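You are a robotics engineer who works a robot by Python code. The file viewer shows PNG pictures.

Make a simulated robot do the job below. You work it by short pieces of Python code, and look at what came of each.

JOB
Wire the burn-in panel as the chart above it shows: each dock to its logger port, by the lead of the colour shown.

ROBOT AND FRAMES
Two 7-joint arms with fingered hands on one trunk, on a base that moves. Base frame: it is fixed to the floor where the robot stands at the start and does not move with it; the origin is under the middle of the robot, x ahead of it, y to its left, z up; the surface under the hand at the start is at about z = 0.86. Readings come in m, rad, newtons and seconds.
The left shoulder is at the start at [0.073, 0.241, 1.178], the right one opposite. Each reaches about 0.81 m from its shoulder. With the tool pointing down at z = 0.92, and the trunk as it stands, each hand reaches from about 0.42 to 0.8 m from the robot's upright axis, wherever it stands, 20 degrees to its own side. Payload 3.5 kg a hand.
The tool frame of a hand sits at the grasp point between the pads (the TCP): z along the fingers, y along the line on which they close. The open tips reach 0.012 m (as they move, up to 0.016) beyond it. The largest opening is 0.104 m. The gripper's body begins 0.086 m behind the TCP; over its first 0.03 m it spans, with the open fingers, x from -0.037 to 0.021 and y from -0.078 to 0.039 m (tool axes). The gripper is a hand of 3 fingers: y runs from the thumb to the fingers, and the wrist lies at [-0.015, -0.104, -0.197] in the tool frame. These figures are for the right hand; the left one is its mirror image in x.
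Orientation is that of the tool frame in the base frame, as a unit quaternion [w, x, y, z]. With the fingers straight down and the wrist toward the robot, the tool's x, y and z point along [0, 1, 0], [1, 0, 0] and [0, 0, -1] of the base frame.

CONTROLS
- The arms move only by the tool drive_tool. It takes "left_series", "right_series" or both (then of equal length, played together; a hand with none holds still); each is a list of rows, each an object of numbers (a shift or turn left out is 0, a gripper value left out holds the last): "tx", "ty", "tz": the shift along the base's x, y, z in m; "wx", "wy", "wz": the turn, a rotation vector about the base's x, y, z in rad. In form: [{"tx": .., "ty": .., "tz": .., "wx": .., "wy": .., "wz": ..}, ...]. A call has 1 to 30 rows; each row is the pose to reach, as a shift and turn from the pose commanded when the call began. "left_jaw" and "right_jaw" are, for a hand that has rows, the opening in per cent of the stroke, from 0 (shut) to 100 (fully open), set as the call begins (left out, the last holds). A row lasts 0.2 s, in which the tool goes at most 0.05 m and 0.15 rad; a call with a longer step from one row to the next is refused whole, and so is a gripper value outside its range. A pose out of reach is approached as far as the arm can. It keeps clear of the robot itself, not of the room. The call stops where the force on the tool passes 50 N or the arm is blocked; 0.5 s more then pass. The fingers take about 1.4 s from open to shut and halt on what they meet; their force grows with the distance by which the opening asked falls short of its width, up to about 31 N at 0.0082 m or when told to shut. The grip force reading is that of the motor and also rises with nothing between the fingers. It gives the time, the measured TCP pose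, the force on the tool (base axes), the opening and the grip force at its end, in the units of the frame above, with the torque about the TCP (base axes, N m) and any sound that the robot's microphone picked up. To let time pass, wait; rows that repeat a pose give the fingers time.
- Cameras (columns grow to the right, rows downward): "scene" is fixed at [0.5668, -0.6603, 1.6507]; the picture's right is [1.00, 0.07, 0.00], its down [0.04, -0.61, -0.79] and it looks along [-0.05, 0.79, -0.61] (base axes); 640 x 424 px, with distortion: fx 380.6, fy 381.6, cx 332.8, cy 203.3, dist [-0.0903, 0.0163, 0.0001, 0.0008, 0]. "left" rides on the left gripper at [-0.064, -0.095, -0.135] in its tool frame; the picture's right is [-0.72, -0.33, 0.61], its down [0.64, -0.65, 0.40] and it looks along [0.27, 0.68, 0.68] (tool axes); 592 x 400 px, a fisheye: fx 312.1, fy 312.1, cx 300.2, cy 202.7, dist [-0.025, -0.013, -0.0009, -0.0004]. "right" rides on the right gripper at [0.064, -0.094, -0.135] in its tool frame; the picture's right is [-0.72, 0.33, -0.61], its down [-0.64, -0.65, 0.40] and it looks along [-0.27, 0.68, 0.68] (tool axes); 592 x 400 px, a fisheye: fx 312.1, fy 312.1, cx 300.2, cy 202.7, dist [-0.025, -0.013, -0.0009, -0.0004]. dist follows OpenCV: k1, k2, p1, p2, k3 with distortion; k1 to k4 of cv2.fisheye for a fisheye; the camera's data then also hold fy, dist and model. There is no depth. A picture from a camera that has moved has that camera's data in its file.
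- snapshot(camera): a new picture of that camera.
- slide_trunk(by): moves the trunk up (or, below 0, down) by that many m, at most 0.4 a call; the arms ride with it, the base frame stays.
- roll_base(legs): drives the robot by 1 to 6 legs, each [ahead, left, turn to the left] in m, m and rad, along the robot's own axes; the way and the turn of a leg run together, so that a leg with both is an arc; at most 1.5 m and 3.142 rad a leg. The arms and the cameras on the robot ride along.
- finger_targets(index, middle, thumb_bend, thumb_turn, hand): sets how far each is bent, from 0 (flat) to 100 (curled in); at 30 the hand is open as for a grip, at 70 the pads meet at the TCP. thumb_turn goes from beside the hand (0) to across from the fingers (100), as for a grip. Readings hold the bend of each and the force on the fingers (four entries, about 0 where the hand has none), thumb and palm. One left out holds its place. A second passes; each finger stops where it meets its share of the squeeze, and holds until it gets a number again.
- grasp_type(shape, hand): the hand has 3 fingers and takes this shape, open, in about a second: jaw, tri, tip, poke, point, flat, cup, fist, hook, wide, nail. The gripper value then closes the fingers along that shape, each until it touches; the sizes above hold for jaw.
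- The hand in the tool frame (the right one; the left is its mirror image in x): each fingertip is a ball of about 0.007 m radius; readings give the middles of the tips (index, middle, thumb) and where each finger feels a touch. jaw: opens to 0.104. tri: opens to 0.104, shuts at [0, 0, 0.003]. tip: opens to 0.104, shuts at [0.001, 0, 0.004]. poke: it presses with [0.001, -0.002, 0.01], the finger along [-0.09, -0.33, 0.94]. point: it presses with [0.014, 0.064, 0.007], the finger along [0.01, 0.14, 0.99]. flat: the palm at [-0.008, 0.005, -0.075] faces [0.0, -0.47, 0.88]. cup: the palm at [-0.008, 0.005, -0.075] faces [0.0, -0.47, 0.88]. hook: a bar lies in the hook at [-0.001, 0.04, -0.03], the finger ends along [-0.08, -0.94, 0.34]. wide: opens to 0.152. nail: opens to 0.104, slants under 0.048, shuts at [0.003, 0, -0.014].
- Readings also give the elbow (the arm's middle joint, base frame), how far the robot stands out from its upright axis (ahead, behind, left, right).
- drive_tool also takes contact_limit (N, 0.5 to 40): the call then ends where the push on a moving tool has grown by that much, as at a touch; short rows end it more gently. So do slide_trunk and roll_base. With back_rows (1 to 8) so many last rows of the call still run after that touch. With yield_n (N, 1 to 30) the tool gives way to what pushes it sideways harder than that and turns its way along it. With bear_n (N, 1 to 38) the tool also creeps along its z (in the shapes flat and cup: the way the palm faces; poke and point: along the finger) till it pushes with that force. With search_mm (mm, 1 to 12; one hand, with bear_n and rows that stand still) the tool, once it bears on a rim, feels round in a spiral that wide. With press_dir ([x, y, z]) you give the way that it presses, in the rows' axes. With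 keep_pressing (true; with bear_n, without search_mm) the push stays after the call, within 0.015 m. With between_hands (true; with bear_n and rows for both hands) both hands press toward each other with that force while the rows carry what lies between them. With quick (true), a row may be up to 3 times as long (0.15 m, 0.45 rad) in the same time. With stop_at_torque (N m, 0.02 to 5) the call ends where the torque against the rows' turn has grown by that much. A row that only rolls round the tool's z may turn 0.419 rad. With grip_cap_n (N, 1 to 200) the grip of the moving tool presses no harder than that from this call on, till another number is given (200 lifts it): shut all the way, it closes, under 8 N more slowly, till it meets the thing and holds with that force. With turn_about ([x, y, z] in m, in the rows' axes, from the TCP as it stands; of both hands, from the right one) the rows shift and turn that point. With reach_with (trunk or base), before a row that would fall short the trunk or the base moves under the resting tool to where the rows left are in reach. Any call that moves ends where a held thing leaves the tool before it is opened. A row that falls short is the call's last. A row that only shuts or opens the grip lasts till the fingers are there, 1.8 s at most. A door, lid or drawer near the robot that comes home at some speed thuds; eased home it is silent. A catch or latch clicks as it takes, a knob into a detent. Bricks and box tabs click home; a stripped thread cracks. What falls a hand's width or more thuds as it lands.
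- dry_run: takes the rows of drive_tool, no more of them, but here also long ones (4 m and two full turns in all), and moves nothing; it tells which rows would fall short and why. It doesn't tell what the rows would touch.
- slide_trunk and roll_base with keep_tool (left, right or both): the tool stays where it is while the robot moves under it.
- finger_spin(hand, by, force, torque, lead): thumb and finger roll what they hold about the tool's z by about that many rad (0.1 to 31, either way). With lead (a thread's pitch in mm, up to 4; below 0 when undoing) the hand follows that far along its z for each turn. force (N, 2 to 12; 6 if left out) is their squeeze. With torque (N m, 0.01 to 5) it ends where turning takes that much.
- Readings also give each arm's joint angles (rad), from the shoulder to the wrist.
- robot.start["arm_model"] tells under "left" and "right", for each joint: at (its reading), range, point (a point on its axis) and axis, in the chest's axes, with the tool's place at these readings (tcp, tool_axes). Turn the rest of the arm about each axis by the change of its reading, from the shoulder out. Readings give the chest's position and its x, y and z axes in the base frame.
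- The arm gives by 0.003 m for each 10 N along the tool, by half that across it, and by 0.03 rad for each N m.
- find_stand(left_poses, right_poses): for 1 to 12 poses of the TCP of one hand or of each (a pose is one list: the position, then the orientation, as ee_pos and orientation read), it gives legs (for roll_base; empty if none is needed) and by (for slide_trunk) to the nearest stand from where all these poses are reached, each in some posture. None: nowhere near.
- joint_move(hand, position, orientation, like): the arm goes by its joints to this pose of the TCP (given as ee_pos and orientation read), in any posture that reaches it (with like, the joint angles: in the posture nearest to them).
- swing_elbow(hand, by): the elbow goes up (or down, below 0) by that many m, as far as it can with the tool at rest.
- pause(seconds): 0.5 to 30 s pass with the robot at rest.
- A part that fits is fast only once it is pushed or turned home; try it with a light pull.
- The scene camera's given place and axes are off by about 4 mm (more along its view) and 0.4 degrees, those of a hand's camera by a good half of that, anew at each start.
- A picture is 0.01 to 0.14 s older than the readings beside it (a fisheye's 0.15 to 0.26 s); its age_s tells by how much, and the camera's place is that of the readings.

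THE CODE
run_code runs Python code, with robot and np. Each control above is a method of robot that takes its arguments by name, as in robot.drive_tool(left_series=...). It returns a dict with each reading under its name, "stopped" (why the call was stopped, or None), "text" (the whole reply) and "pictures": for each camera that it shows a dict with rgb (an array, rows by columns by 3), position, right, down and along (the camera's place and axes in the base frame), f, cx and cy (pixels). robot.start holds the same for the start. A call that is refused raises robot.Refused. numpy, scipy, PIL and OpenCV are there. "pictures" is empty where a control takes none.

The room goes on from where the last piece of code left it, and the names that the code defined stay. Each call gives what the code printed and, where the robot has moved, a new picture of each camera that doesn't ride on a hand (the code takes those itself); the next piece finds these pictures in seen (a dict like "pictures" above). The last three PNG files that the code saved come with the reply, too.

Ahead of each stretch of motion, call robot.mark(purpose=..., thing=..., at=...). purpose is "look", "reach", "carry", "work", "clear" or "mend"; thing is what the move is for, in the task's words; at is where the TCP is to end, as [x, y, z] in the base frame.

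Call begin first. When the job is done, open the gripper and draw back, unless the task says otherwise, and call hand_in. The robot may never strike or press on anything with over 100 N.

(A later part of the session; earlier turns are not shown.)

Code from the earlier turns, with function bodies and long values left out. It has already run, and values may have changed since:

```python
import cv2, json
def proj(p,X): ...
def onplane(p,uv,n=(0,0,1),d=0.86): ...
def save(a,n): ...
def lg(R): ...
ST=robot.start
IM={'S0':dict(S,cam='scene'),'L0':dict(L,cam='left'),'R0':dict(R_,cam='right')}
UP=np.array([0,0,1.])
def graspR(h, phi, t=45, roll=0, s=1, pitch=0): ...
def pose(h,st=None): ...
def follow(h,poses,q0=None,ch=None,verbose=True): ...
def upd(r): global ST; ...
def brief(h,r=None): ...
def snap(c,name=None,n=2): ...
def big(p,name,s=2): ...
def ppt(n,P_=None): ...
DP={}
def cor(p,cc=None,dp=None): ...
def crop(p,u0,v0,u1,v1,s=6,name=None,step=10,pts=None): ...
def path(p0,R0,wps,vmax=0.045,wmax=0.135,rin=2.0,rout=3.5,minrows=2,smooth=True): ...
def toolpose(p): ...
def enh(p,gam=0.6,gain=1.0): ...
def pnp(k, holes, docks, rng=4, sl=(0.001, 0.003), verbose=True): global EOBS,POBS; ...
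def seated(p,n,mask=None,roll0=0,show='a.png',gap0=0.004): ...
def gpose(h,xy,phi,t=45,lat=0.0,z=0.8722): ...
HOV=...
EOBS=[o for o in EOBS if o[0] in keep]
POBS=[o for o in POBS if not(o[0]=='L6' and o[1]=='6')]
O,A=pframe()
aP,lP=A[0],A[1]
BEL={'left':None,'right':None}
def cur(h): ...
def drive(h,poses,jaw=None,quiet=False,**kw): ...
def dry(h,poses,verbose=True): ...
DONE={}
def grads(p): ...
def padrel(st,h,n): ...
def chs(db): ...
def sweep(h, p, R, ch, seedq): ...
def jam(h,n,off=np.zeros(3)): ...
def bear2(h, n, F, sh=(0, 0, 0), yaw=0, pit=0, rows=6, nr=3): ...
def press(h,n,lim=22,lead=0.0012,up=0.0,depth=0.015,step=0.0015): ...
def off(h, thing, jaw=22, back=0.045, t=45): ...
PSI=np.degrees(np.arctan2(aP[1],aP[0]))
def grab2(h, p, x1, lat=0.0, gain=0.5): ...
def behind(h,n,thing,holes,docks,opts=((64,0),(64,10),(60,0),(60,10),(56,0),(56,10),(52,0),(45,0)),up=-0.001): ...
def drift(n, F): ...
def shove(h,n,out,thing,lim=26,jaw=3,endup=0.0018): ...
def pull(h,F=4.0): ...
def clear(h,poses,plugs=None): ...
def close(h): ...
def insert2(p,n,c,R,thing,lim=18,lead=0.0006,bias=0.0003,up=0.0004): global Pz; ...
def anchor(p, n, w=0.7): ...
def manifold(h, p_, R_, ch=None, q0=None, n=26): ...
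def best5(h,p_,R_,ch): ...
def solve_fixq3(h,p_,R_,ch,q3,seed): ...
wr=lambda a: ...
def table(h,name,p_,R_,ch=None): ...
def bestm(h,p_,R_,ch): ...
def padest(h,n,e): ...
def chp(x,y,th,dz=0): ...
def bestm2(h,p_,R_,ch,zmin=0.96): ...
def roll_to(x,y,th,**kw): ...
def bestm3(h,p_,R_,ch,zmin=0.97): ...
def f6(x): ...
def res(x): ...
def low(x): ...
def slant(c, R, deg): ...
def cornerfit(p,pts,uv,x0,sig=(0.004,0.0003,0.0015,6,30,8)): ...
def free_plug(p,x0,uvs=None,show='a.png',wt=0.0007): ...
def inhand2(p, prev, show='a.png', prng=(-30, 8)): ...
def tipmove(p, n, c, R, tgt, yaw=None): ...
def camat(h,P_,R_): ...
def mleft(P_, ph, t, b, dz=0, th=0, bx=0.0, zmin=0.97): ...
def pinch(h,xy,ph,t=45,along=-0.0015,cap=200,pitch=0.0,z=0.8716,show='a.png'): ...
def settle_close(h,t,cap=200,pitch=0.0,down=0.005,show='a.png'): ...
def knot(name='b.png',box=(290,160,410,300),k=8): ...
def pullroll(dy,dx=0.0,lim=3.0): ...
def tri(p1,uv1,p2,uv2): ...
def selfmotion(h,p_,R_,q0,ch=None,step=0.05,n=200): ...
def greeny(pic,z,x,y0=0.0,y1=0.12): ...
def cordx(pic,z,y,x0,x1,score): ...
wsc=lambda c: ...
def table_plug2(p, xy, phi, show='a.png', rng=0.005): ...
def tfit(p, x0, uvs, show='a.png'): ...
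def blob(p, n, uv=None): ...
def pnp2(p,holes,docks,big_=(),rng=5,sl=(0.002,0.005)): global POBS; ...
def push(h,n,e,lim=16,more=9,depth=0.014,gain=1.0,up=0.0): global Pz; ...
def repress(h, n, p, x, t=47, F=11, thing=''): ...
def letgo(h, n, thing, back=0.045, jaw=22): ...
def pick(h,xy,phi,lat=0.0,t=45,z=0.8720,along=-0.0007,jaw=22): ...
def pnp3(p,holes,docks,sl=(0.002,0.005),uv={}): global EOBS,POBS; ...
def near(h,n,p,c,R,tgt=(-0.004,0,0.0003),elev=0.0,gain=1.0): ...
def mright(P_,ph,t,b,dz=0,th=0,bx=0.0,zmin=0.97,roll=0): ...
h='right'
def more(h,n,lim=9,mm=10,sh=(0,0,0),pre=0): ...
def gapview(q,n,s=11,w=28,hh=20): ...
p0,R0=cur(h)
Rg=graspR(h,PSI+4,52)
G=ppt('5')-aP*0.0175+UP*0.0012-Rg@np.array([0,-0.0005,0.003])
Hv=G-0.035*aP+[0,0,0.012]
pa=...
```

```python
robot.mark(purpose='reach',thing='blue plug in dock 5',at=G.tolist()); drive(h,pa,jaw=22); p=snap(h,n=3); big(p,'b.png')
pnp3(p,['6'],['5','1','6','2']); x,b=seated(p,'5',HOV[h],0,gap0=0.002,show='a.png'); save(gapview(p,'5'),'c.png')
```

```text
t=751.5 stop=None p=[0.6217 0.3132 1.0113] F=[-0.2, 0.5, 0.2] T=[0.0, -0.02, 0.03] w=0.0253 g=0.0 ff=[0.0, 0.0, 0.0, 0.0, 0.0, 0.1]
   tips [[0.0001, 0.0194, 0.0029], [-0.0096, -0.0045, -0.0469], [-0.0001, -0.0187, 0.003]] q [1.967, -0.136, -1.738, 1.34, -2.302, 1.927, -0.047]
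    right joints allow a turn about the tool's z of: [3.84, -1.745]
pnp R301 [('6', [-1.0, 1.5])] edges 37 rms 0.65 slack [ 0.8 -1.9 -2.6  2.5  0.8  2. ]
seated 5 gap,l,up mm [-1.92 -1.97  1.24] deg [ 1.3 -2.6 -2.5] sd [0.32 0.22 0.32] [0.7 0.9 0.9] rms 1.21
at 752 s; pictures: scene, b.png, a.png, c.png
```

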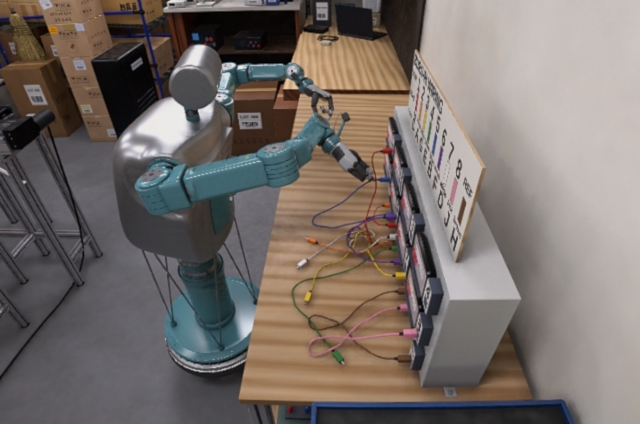

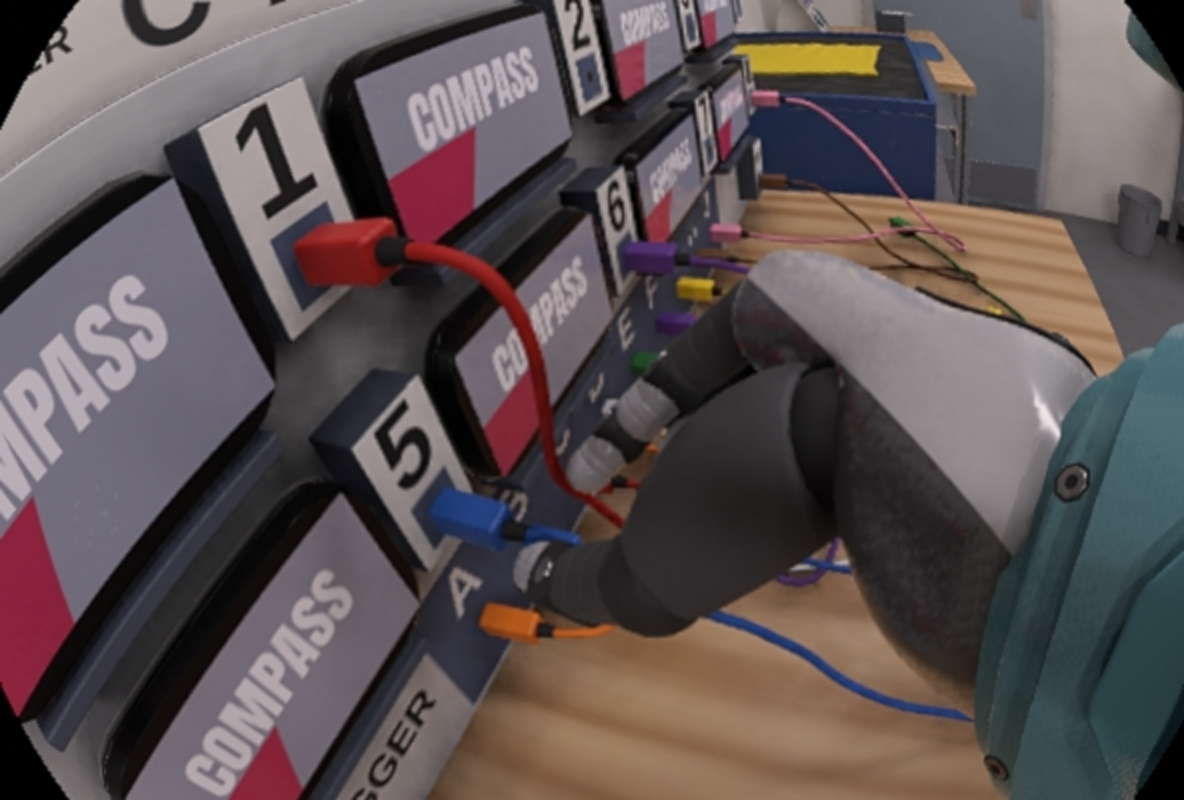

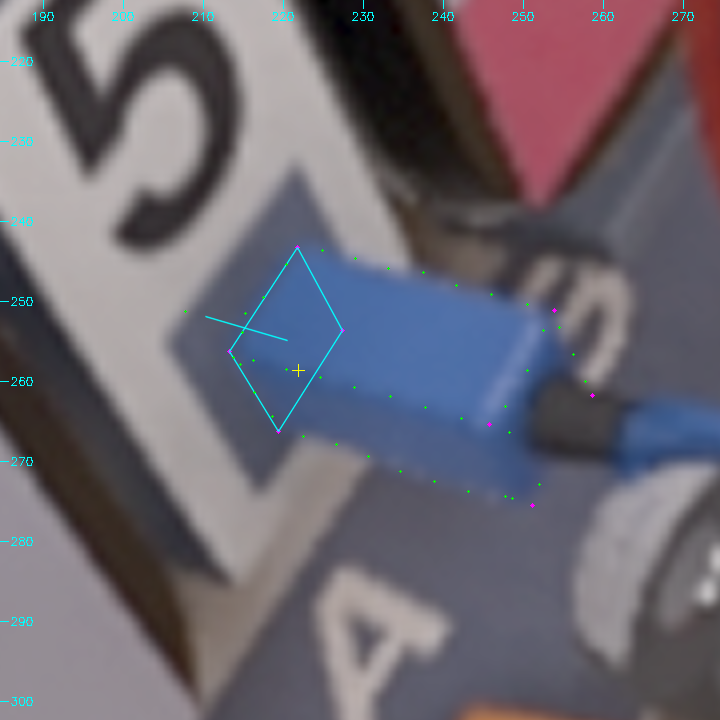

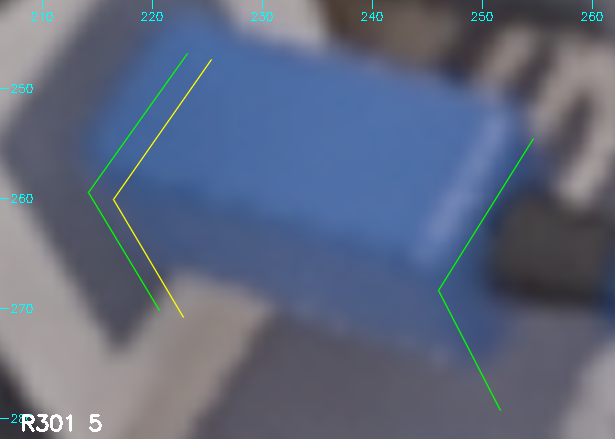

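```python
k=p['name']; DP.pop(k,None); POBS=[o for o in POBS if o[0]!=k]; EOBS=[o for o in EOBS if o[0]!=k]
print(blob(p,'2'),proj(cor(p),ppt('2')))
pnp3(p,['2'],['5','1','6','2'],uv={'2':(296,39)})
for it in range(2): pnp(k,[],['5','1','6','2'],rng=3,sl=(0.002,0.005))
for n in '516': x,b=seated(p,n,HOV[h],0,gap0=0.001,show=None)
save(np.vstack([gapview(p,'5',s=12,w=40,hh=24),gapview(p,'1',s=12,w=40,hh=24)]),'c.png')
```

```text
[294.484   37.8085] [296.585   38.9572]
pnp R301 [('2', [-0.3, 0.4])] edges 65 rms 0.45 slack [ 2.4  0.4 -1.1 -3.2  0.4 -1.5]
pnp R301 holes [('2', [-0.3, 0.4])] edges 66 rms 0.58 slack [ 2.4  0.4 -1.2 -3.1  0.2 -1.5]
pnp R301 holes [('2', [-0.3, 0.4])] edges 66 rms 0.58 slack [ 2.4  0.4 -1.2 -3.1  0.2 -1.5]
seated 5 gap,l,up mm [ 1.44  0.14 -0.25] deg [ 0.5 -2.8 -2.8] sd [0.35 0.22 0.33] [0.6 0.9 0.9] rms 0.90
seated 1 gap,l,up mm [ 0.46 -0.12  0.29] deg [ 1.6 -1.2 -0.1] sd [0.44 0.28 0.16] [0.6 0.4 0.6] rms 0.83
seated 6 gap,l,up mm [ 1.06  0.04 -0.16] deg [ 4.4 -3.6 -4.6] sd [0.34 0.36 0.24] [1.9 1.1 1.6] rms 0.97
at 752 s; pictures: c.png
```

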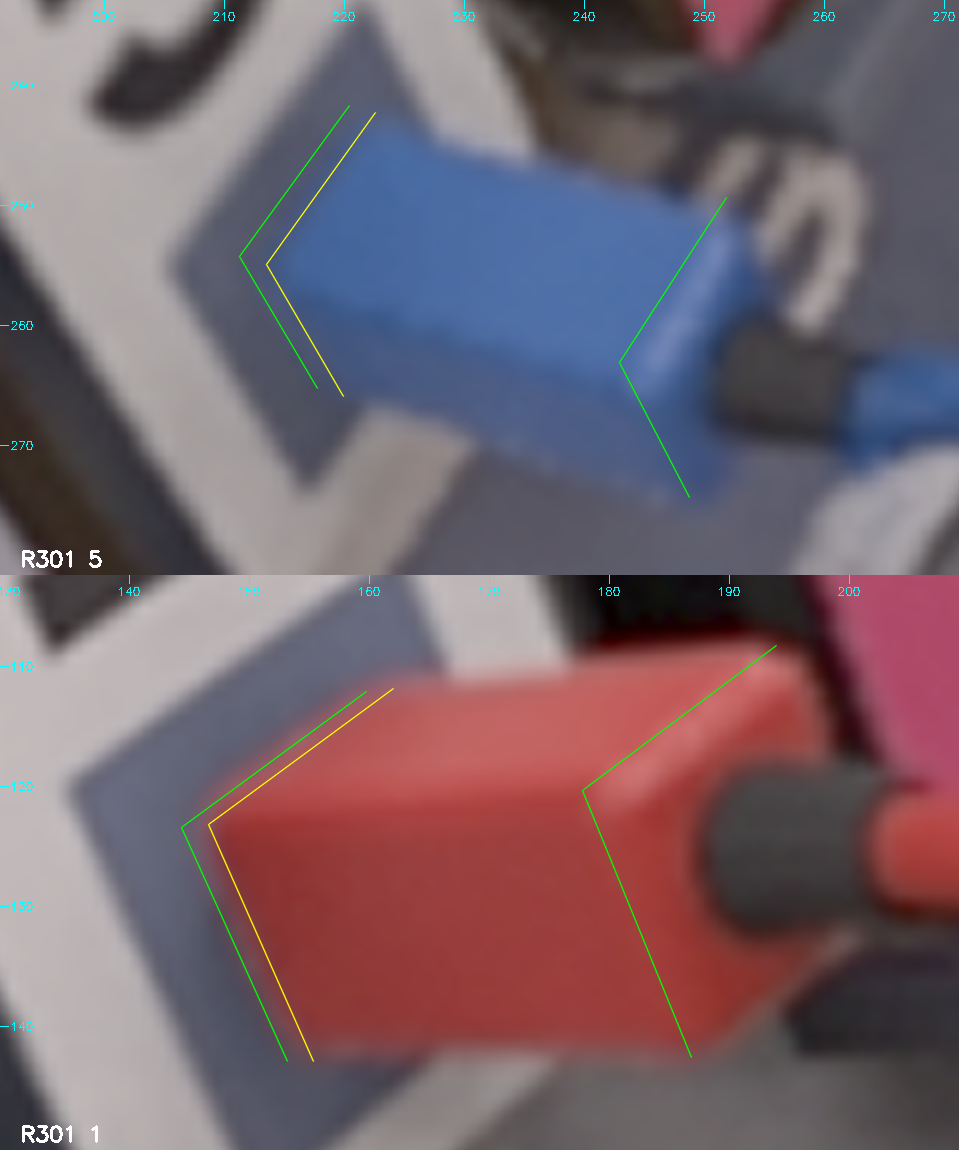

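```python
tp,tR=toolpose(cor(p)); p0,R0=cur(h); Rg=R0.copy()
G=ppt('5')-aP*0.0195+UP*0.0005-Rg@np.array([0,0.0,0.003]); G=G-(tp-p0)
robot.mark(purpose='work',thing='blue plug in dock 5, pressed home',at=G.tolist())
drive(h,path(p0,R0,[(G-0.015*aP+0.002*UP,Rg),(G,Rg)],vmax=0.012,rin=1,rout=2),jaw=22); p2=snap(h,n=2); crop(enh(p2),220,200,340,310,8,'a.png')
```

```text
t=753.2 stop=None p=[0.659  0.3141 0.9986] F=[-0.7, 0.4, 1.3] T=[-0.04, 0.01, -0.02] w=0.02 g=0.1 ff=[0.0, 0.1, 0.1, 0.1, 0.0, 0.1]
   tips [[-0.0003, 0.0174, 0.0042], [-0.0096, -0.0045, -0.0469], [-0.0001, -0.0187, 0.003]] q [1.892, -0.176, -1.723, 1.152, -2.409, 1.833, -0.154]
    right joints allow a turn about the tool's z of: [3.84, -1.571]
at 753 s; pictures: scene, a.png
```

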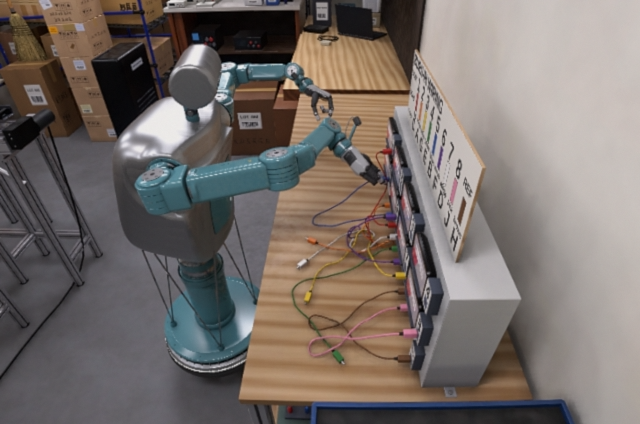

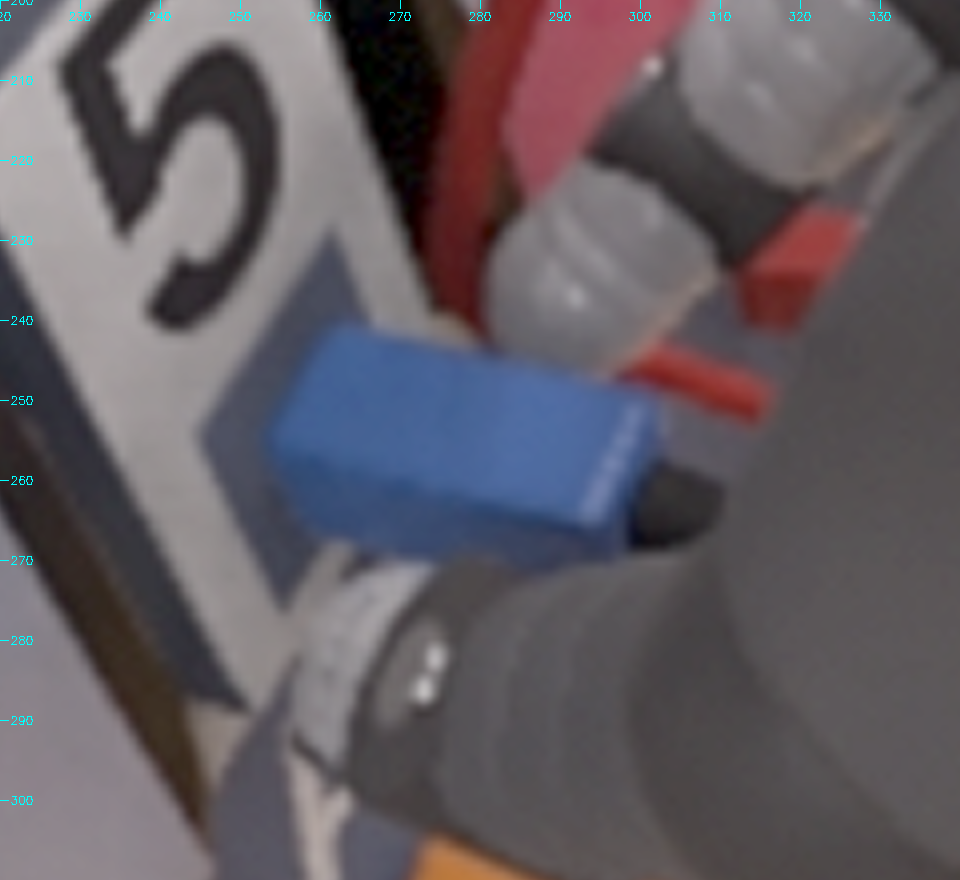

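```python
p0,R0=cur(h); G=p0-0.001*lP-0.001*UP
drive(h,[(G,R0)]*3,jaw=0,grip_cap_n=200); m0=pose(h)[0]
if ST[h+'_finger forces'][0]>3:
    r=drive(h,[(G+aP*0.0015*i,R0) for i in range(1,9)],contact_limit=13); print('moved',(A@(pose(h)[0]-m0)*1e3).round(1),'pad',*padrel(ST,h,'5'))
    BEL[h]=None; f=-(np.array(ST[h+'_contact_force'])@aP); p0,R0=cur(h); q=p0-aP*max(f-3,0)/2000.; tgt=q-0.042*aP+[0,0,0.014]
    robot.mark(purpose='clear',thing='blue plug in dock 5',at=tgt.tolist())
    drive(h,[(q,R0)]*3+path(q,R0,[(tgt,R0)],vmax=0.015,rin=2,rout=2),jaw=24)
    p=snap(h,n=3); pnp3(p,['2'],['5','1','6','2'])
    for n in '516': x,b=seated(p,n,HOV[h],0,gap0=0.001,show=None); DONE[n]=x
    save(gapview(p,'5',s=12,w=40,hh=24),'c.png'); big(p,'b.png')
```

```text
t=754.3 stop=None p=[0.6588 0.3117 0.9958] F=[-1.4, -1.8, -1.2] T=[0.01, -0.01, -0.08] w=0.0079 g=31.2 ff=[14.9, 0.1, 0.1, 0.0, 15.2, 0.1]
   tips [[0.0034, 0.0088, 0.0042], [-0.009, -0.004, -0.0496], [0.0, -0.0133, 0.003]] q [1.89, -0.169, -1.724, 1.155, -2.409, 1.831, -0.15]
    left_mean force: [0.25, -0.08, 0.04] | right_mean force: [-1.73, -0.83, 0.71] | right_touch: [[0.002, 0.0047, 0.004], -, [-0.0002, -0.0078, 0.0022]] | right joints allow a turn about the tool's z of: [3.84, -1.571]
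t=756.3 stop=stopped in row 7 (right hand): the force on the tool changed by as much as was asked; the commanded pose now lies on the row's line, as far along as the tool got p=[0.6613 0.3124 0.9981] F=[-5.1, -1.3, 1.6] T=[-0.03, -0.03, -0.12] w=0.0041 g=31.1 ff=[30.0, 0.1, 0.1, 0.0, 29.9, 0.0]
   tips [[0.0001, 0.0093, 0.0047], [-0.0076, -0.0035, -0.0574], [-0.0016, -0.0115, 0.0022]] q [1.892, -0.176, -1.724, 1.14, -2.403, 1.827, -0.159]
    right_touch: [[0.0004, 0.0065, 0.0052], -, [-0.0006, -0.0066, 0.0029]] | right joints allow a turn about the tool's z of: [3.84, -1.571] | stopped in row 7 (right hand): the force on the tool changed by as much as was asked; the commanded pose now lies on the row's line, as far along as the tool got
moved [2.5 0.5 2.3] pad [-14.6  -1.8   0.7] [-5.2 -1.   1.6]
t=758.4 stop=None p=[0.6191 0.3091 1.0108] F=[-0.5, 0.1, -0.3] T=[0.0, 0.0, 0.0] w=0.0254 g=0.1 ff=[0.1, 0.0, 0.0, 0.0, 0.0, 0.0]
   tips [[0.0006, 0.0196, 0.0044], [-0.01, -0.0041, -0.0481], [0.0005, -0.0204, 0.0029]] q [1.925, -0.119, -1.689, 1.365, -2.361, 1.969, -0.07]
    right joints allow a turn about the tool's z of: [3.84, -1.745]
pnp R303 [('2', [-0.5, 0.3])] edges 65 rms 0.46 slack [ 0.4  0.2  1.9 -2.3 -0.5  1.7]
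seated 5 gap,l,up mm [ 1.32  0.03 -0.03] deg [ 4.7 -1.7 -4.8] sd [0.34 0.23 0.32] [0.7 0.9 0.9] rms 0.91
seated 1 gap,l,up mm [ 0.47 -0.21  0.01] deg [ 3.  -5.2  0.4] sd [0.42 0.26 0.17] [0.7 0.4 0.7] rms 0.86
seated 6 gap,l,up mm [ 0.81  0.13 -0.28] deg [ 5.  -3.5 -3.6] sd [0.32 0.36 0.25] [1.9 1.2 1.5] rms 0.99
at 758 s; pictures: scene, c.png, b.png
```

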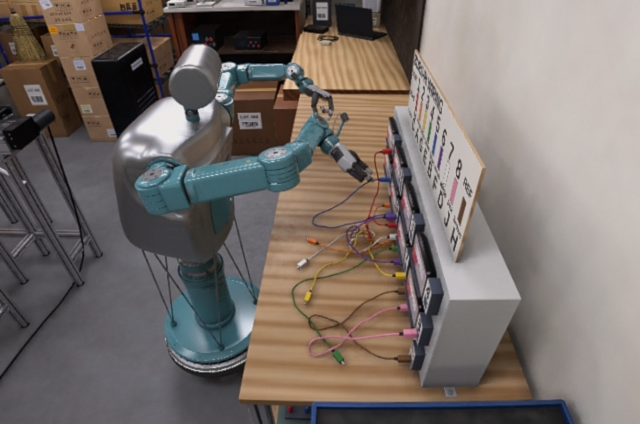

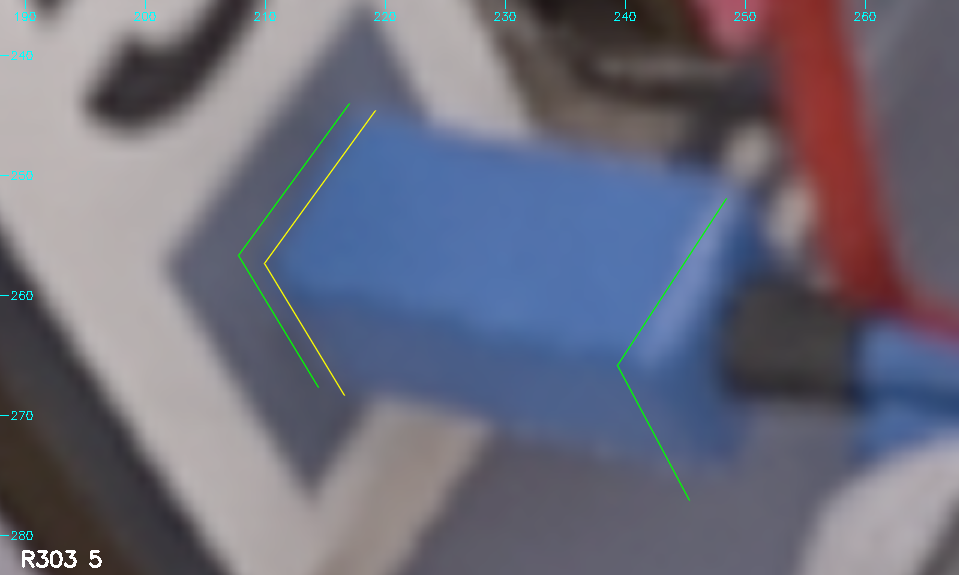

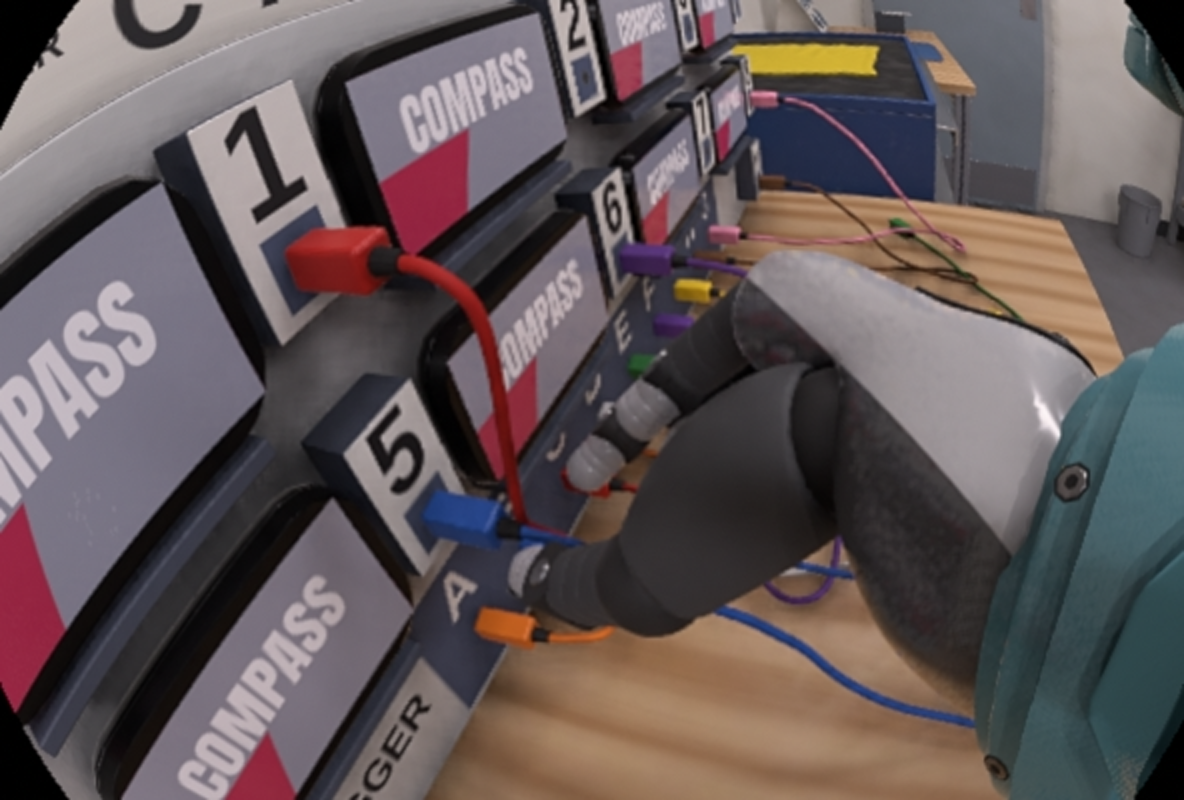

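```python
s=knot('b.png',box=(280,160,410,310),k=8)
for bx in (0,-0.07):
  for th,b in ((0,-0.1),(0,0.0),(0,0.08),(20,0.0),(20,0.1)):
    print(bx,th,b,[(mright(P_,ph,t,b,th=th,bx=bx) or 'None')[:5] for P_,ph,t in [((0.445,0.175,0.872),155,50),((0.445,0.175,0.872),155,42),((0.32,0.24,0.90),150,50),((0.37,0.32,0.92),130,50),((0.42,0.17,1.05),90,50)]])
```

```text
0 0 -0.1 ['-0.53', '-0.30', '0.05 ', '-0.22', '0.20 ']
0 0 0.0 ['-0.22', '-0.13', '0.40 ', '0.20 ', '0.40 ']
0 0 0.08 ['-0.22', '-0.14', '0.47 ', '0.47 ', '0.18 ']
0 20 0.0 ['0.01 ', '0.15 ', '0.52 ', '0.48 ', '0.07 ']
0 20 0.1 ['-0.06', '0.04 ', '0.25 ', '0.34 ', '-0.18']
-0.07 0 -0.1 ['None', 'None', '-0.09', 'None', '0.27 ']
-0.07 0 0.0 ['None', '-0.50', '0.19 ', '0.15 ', '0.57 ']
-0.07 0 0.08 ['-0.43', '-0.37', '0.20 ', '0.44 ', '0.42 ']
-0.07 20 0.0 ['-0.16', '-0.08', '0.54 ', '0.70 ', '0.25 ']
-0.07 20 0.1 ['-0.24', '-0.17', '0.41 ', '0.57 ', '0.04 ']
at 758 s; pictures: b.png
```

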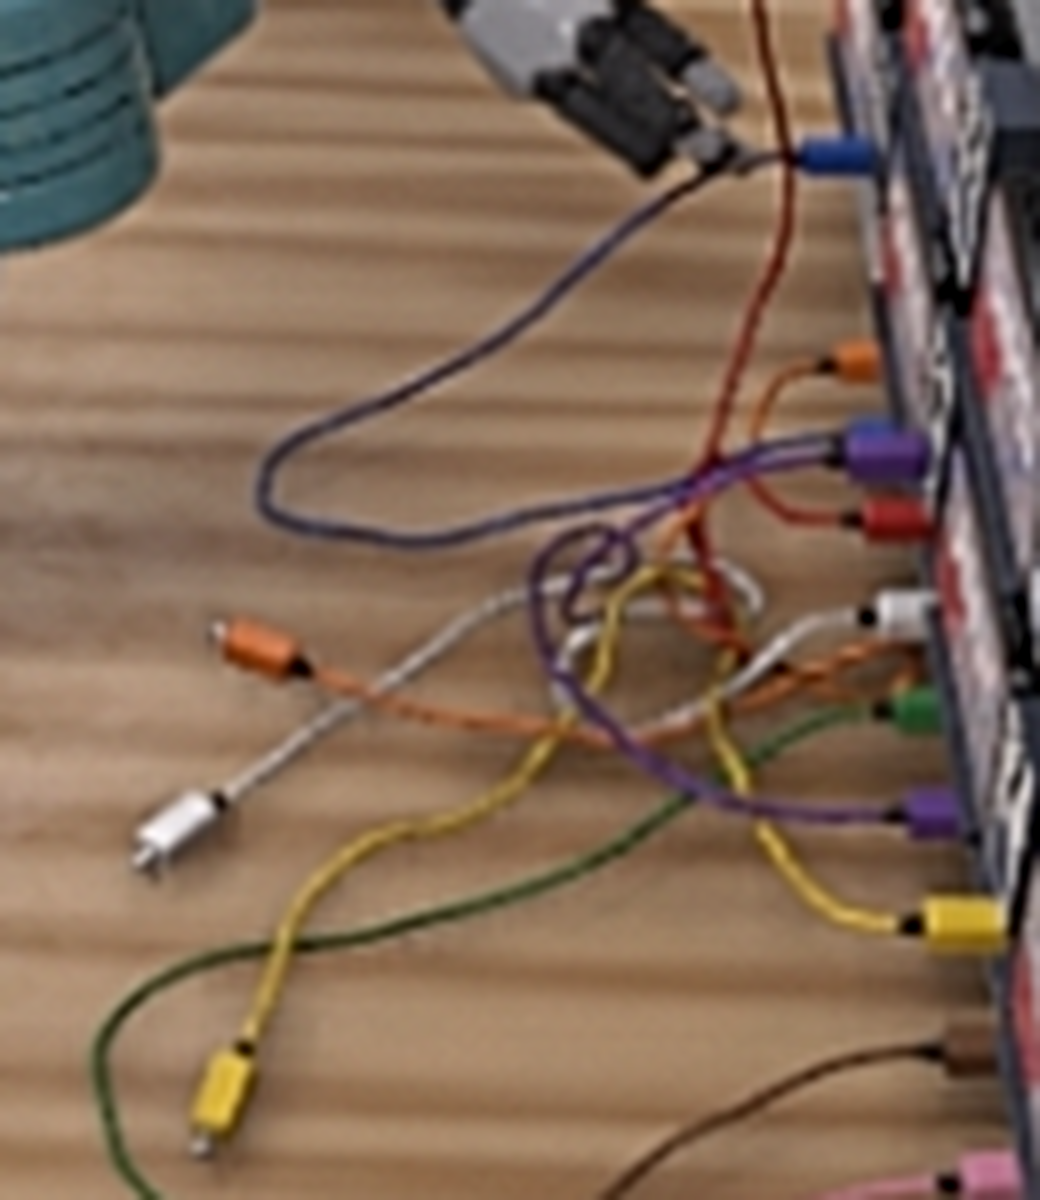

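```python
o1=onplane(cor(s),np.array([280+258/8-0.44,160+648/8-0.44]),d=0.868); o2=onplane(cor(s),np.array([280+340/8-0.44,160+682/8-0.44]),d=0.866); pho=np.degrees(np.arctan2(*(o1-o2)[[1,0]])); print(o1,pho)
for b in (0.295,0.25,0.21):
    print(b,'dock2',mright(ppt('2')-0.015*aP,PSI+2,52,b)[:5],'lay',mright((0.365,0.30,0.872),125,52,b)[:5])
    for t in (-10,0,10,20):
        print('   ',t,[(ph_,(mright((o1[0],o1[1],0.872),ph_,t,b,zmin=0.95) or 'None')[:5]) for ph_ in (140,148,156)])
```

```text
[0.4545 0.1575 0.868 ] 156.7427975859429
0.295 dock2 0.37  lay 0.29 
    -10 [(140, '0.18 '), (148, '0.22 '), (156, '0.16 ')]
    0 [(140, '0.28 '), (148, '0.16 '), (156, '-0.17')]
    10 [(140, '0.15 '), (148, '-0.11'), (156, '-0.30')]
    20 [(140, '-0.02'), (148, '-0.21'), (156, '-0.37')]
0.25 dock2 0.37  lay 0.33 
    -10 [(140, '0.22 '), (148, '0.25 '), (156, '0.28 ')]
    0 [(140, '0.30 '), (148, '0.35 '), (156, '0.05 ')]
    10 [(140, '0.37 '), (148, '0.06 '), (156, '-0.17')]
    20 [(140, '0.13 '), (148, '-0.08'), (156, '-0.25')]
0.21 dock2 0.37  lay 0.39 
    -10 [(140, '0.27 '), (148, '0.29 '), (156, '0.32 ')]
    0 [(140, '0.34 '), (148, '0.38 '), (156, '0.24 ')]
    10 [(140, '0.42 '), (148, '0.22 '), (156, '-0.06')]
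    20 [(140, '0.27 '), (148, '0.02 '), (156, '-0.17')]
at 758 s; pictures: none, as the robot has not moved
```

```python
BEL[h]=None; p0,R0=cur(h); W1=np.array([0.485,0.255,1.0])
pa=path(p0,R0,[(np.array([0.555,0.30,1.02]),graspR(h,30,46)),(W1,graspR(h,85,25))]); print(len(pa)); r=dry(h,pa)
if 'every row' in r['text']:
    robot.mark(purpose='reach',thing='orange lead, free plug',at=[0.4545,0.1575,0.872]); drive(h,pa,jaw=22); roll_to(-0.003,0.21,0)
    G,Rg=gpose(h,o1[:2],153,4); Hv=G-0.045*Rg[:,2]; p0,R0=cur(h)
    pa=path(p0,R0,[(Hv,Rg)]); print(len(pa)); r=dry(h,pa+[(G,Rg)])
    if 'every row' in r['text']:
        drive(h,pa); p=snap(h,n=3); big(p,'a.png')
```

```text
14
every row is in reach
t=761.4 stop=None p=[0.4862 0.2578 0.9998] F=[0.6, -0.3, -0.9] T=[0.01, 0.04, 0.02] w=0.0226 g=0.1 ff=[0.1, 0.0, 0.0, 0.0, 0.0, 0.0]
   tips [[0.0, 0.0183, 0.0046], [-0.01, -0.0041, -0.0481], [0.0008, -0.0192, 0.0033]] q [2.121, 0.67, -1.676, 2.22, -2.023, 1.194, -1.21]
    right joints allow a turn about the tool's z of: [5.411, -0.873]
base [-0.0088, 0.2129, 0.001] None L [0.4406, 0.6225, 1.009] R [0.4864, 0.1712, 0.9988] []
13
every row is in reach
t=765.7 stop=None p=[0.4572 0.1561 0.9184] F=[-0.1, -0.6, -0.1] T=[0.03, -0.03, 0.01] w=0.0226 g=0.1 ff=[0.0, 0.0, 0.0, 0.0, 0.1, 0.0]
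   tips [[0.0, 0.0183, 0.0046], [-0.01, -0.0041, -0.0481], [0.0008, -0.0192, 0.0033]] q [2.002, 0.723, -1.787, 2.04, -1.55, 0.789, -2.883]
    right joints allow a turn about the tool's z of: [6.283, 0.0]
at 766 s; pictures: scene, a.png
```

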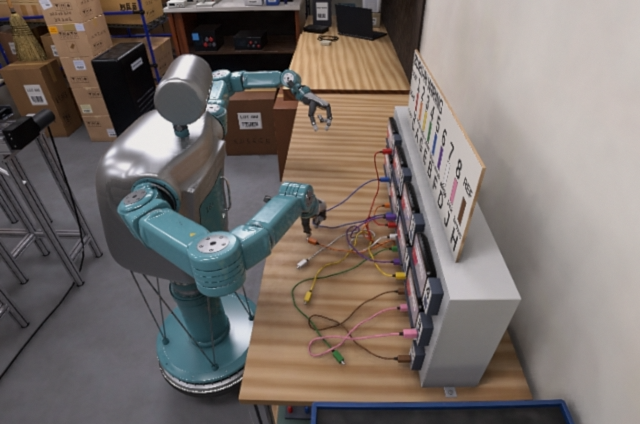

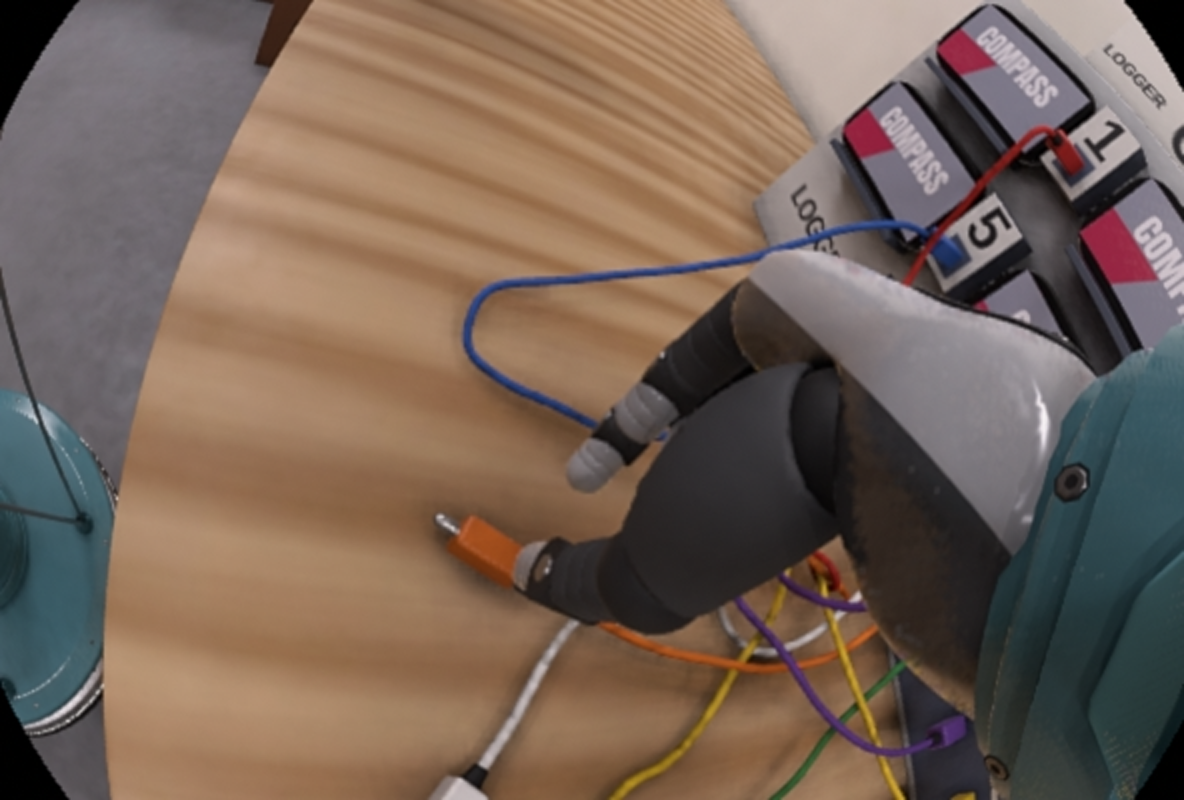

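```python
c0=onplane(cor(p),np.array([246,277.]),d=0.868); print(c0)
xo=table_plug2(p,c0[:2],153,rng=0.004); print(cur(h)[0],pose(h)[0], np.degrees(lg(cur(h)[1]@pose(h)[1].T)))
```

```text
[0.4564 0.1589 0.868 ]
[(-30, 0.65), (-15, 0.66), (0, 0.67), (15, 0.65), (30, 0.64), (45, 0.65)]
plug centre [0.4558 0.1591] phi,roll,pitch [152.8  -3.1   4.5] rms 0.86 n 31
[0.4579 0.1569 0.9171] [0.4572 0.1561 0.9184] [-0.0092 -0.1222  0.0701]
at 766 s; pictures: a.png
```

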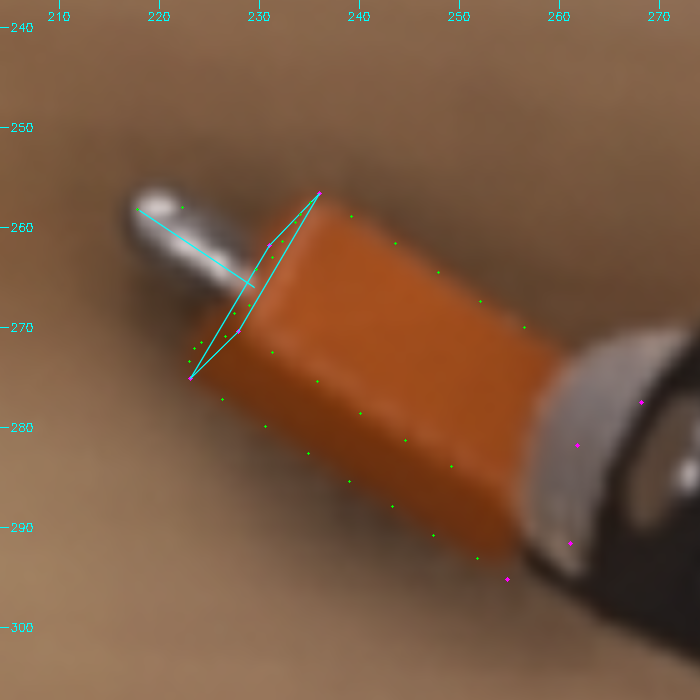

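```python
dz=pick(h,xo[:2],152.5,t=4,along=0.0,z=0.8737)
r=upd(robot.drive_tool(right_series=[dict(tz=0.0)]*3,right_jaw=0,grip_cap_n=18)); BEL[h]=None; brief(h); p2=snap(h,n=2); crop(p2,220,200,340,310,7,'a.png')
```

```text
t=768.5 stop=None p=[0.4567 0.1605 0.8724] F=[-0.3, 0.1, -0.3] T=[-0.04, 0.02, 0.03] w=0.0226 g=0.1 ff=[0.0, 0.1, 0.0, 0.1, 0.0, 0.1]
   tips [[0.0, 0.0183, 0.0046], [-0.01, -0.0041, -0.0481], [0.0008, -0.0192, 0.0033]] q [1.913, 0.7, -1.854, 2.033, -1.695, 0.707, -2.831]
    right joints allow a turn about the tool's z of: [6.109, 0.0]
dz -0.0013 dxy [0.0002 0.0006]
t=770.4 stop=None p=[0.4567 0.1604 0.8724] F=[-0.4, -0.4, 0.0] T=[0.05, 0.0, 0.04] w=0.0093 g=17.5 ff=[15.3, 0.0, 0.0, 0.1, 15.3, 0.1]
   tips [[0.0077, 0.0108, 0.004], [-0.0086, -0.0028, -0.0562], [-0.0021, -0.0096, 0.0018]] q [1.913, 0.7, -1.854, 2.033, -1.695, 0.707, -2.831]
    left_mean force: [-0.08, 0.12, 0.01] | right_mean force: [-0.03, -0.15, 0.17] | right_touch: [[0.0046, 0.0065, 0.0043], -, [-0.0006, -0.0046, 0.0023]] | right joints allow a turn about the tool's z of: [6.109, 0.0]
at 771 s; pictures: scene, a.png
```

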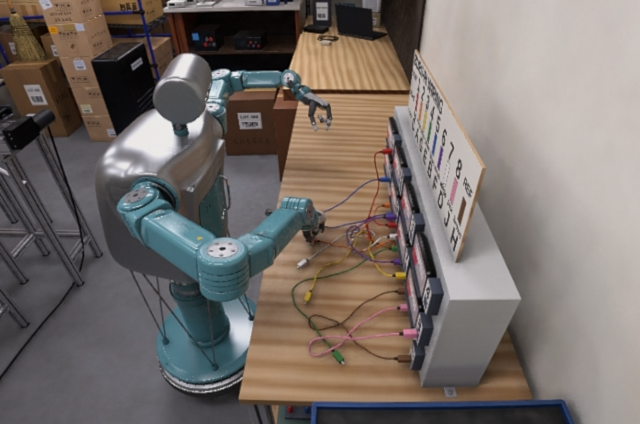

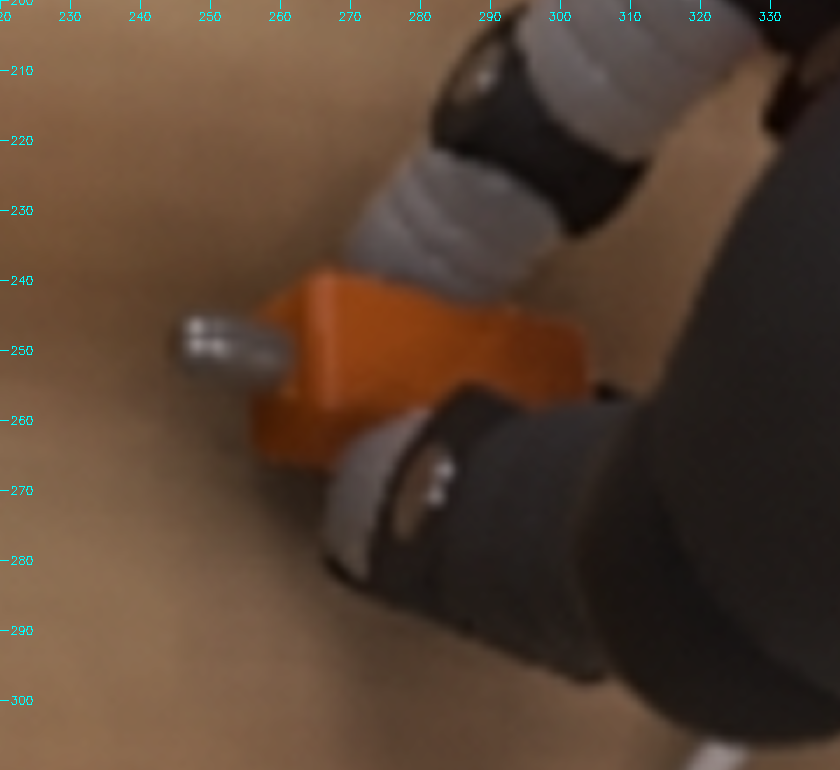

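```python
p0,R0=cur(h); T1=np.array([0.392,0.225,0.893])
pa=path(p0,R0,[(p0+[-0.006,0.004,0.014],R0),(T1,graspR(h,132,6))],vmax=0.014,wmax=0.08,rin=1.5,rout=1.5); r=dry(h,pa+[(np.array([0.36,0.32,0.893]),graspR(h,120,6))])
robot.mark(purpose='mend',thing='orange lead: draw out its spare loop so that it reaches dock 2',at=[0.365,0.31,0.893]); drive(h,pa,grip_cap_n=9); p2=snap(h,n=1); big(p2,'a.png'); s=knot('b.png',box=(280,160,410,310),k=8)
```

```text
every row is in reach
t=772.8 stop=None p=[0.3916 0.2227 0.8928] F=[-0.4, -0.3, 1.5] T=[-0.01, 0.01, 0.02] w=0.0099 g=8.3 ff=[7.4, 0.0, 0.1, 0.0, 7.1, 0.1]
   tips [[0.0006, 0.012, 0.0042], [-0.0095, -0.0018, -0.058], [0.0025, -0.0115, 0.0028]] q [1.936, 0.49, -1.768, 2.3, -2.161, 1.047, -1.829]
    right_touch: [[0.0009, 0.0067, 0.0036], -, [0.0019, -0.0065, 0.0018]] | right joints allow a turn about the tool's z of: [6.283, -0.524]
at 773 s; pictures: scene, a.png, b.png
```

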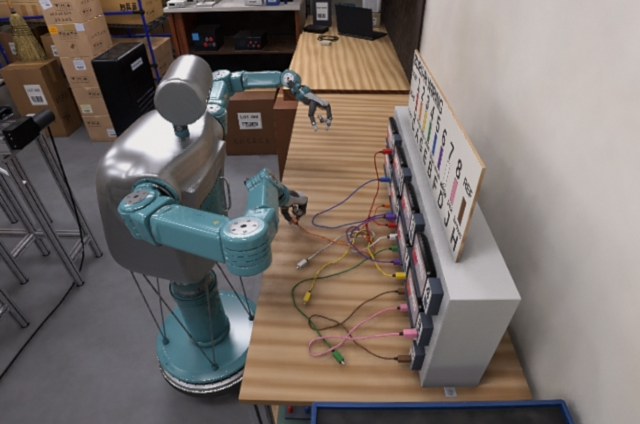

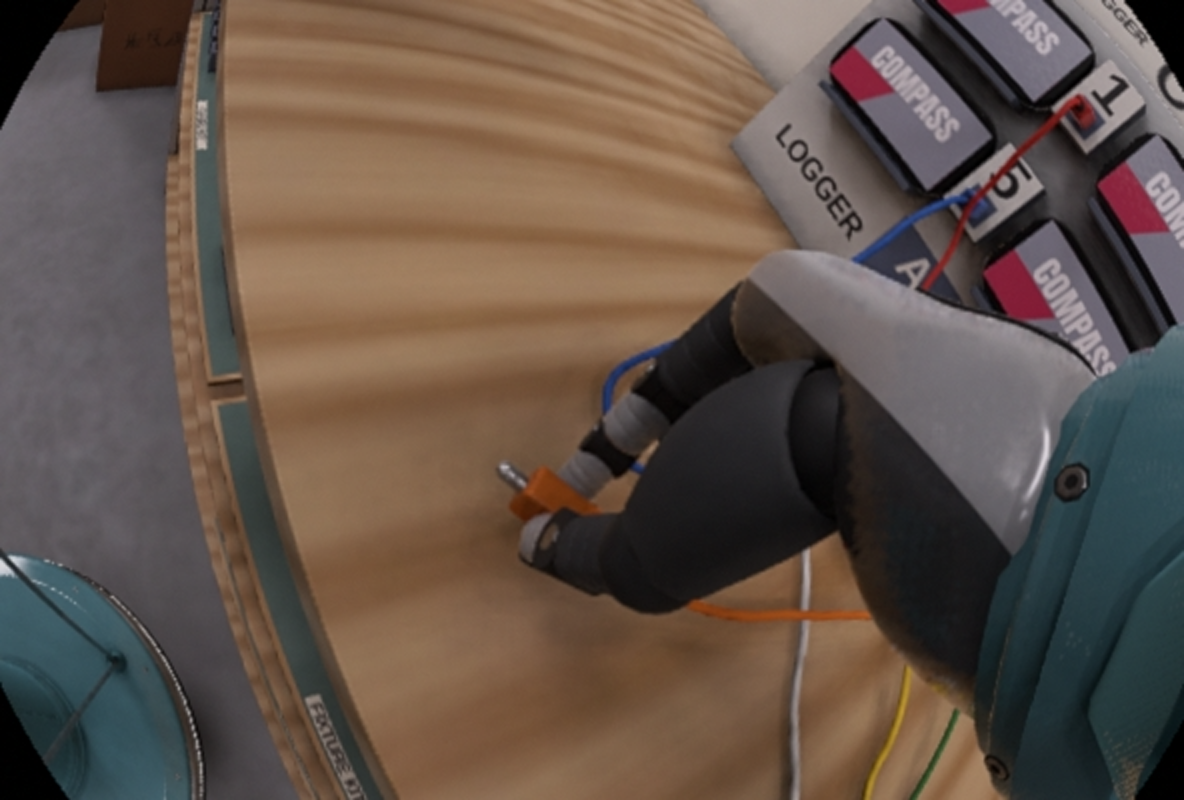

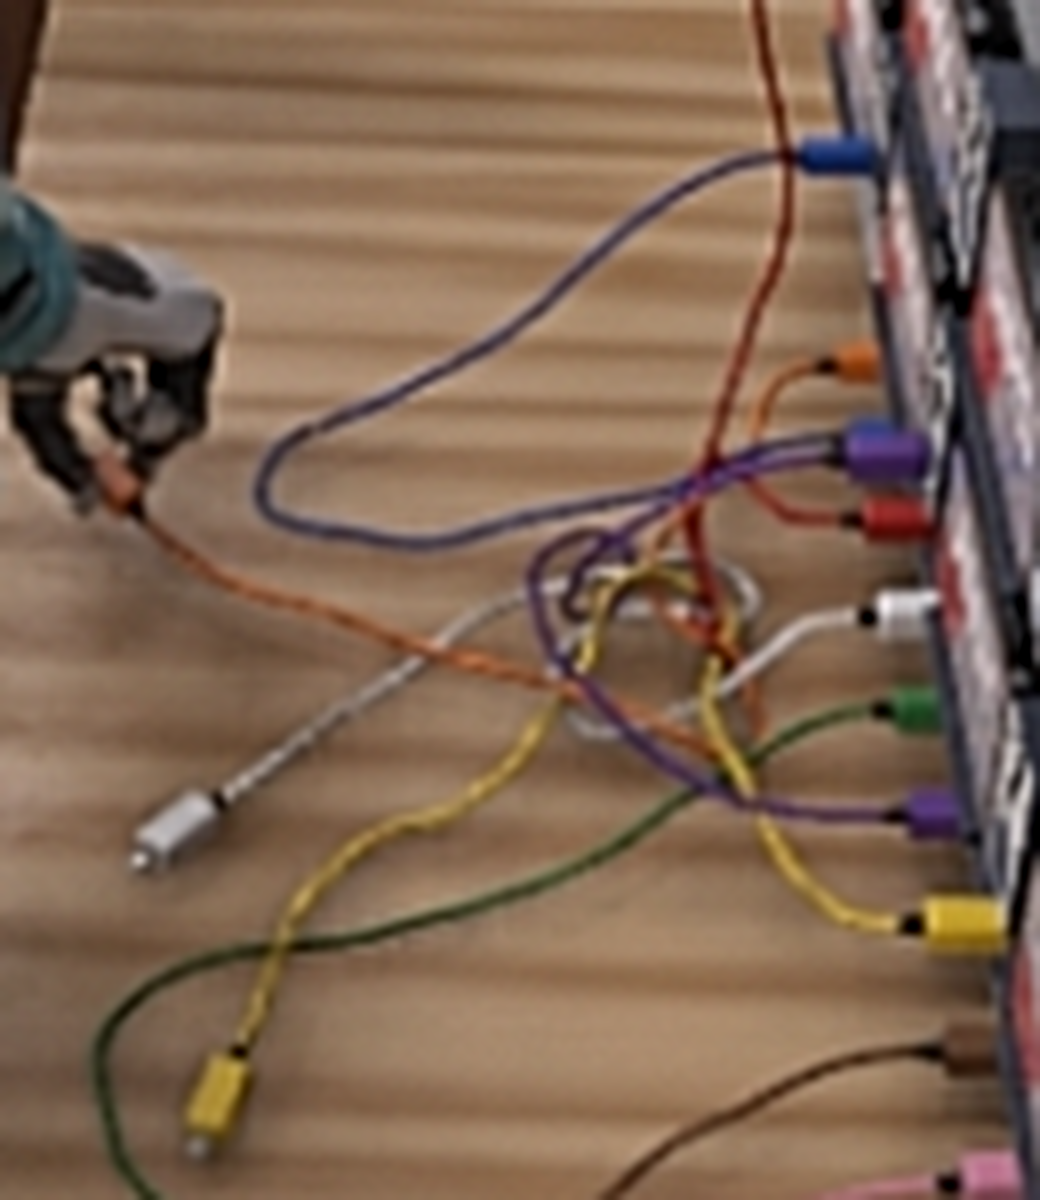

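```python
p0,R0=cur(h); T1=np.array([0.325,0.285,0.896])
pa=path(p0,R0,[(T1,graspR(h,136,6))],vmax=0.005,rin=1,rout=1)+[(T1,graspR(h,136,6))]*2; r=dry(h,pa)
if 'every row' in r['text']:
    drive(h,pa,contact_limit=2.5,grip_cap_n=11); p2=snap(h,n=1); big(p2,'a.png'); s=knot('b.png',box=(280,160,410,310),k=8)
```

```text
right hand would fall short: row 18, 19, 20, 21, 22 (row 18: the arm would meet the robot's body; short by 0.008 m and 0.0 rad; the last pose is in reach with the trunk moved by -0.1 m; with reach_with the robot looks for a place from which the rows are in reach)
at 773 s; pictures: scene
```

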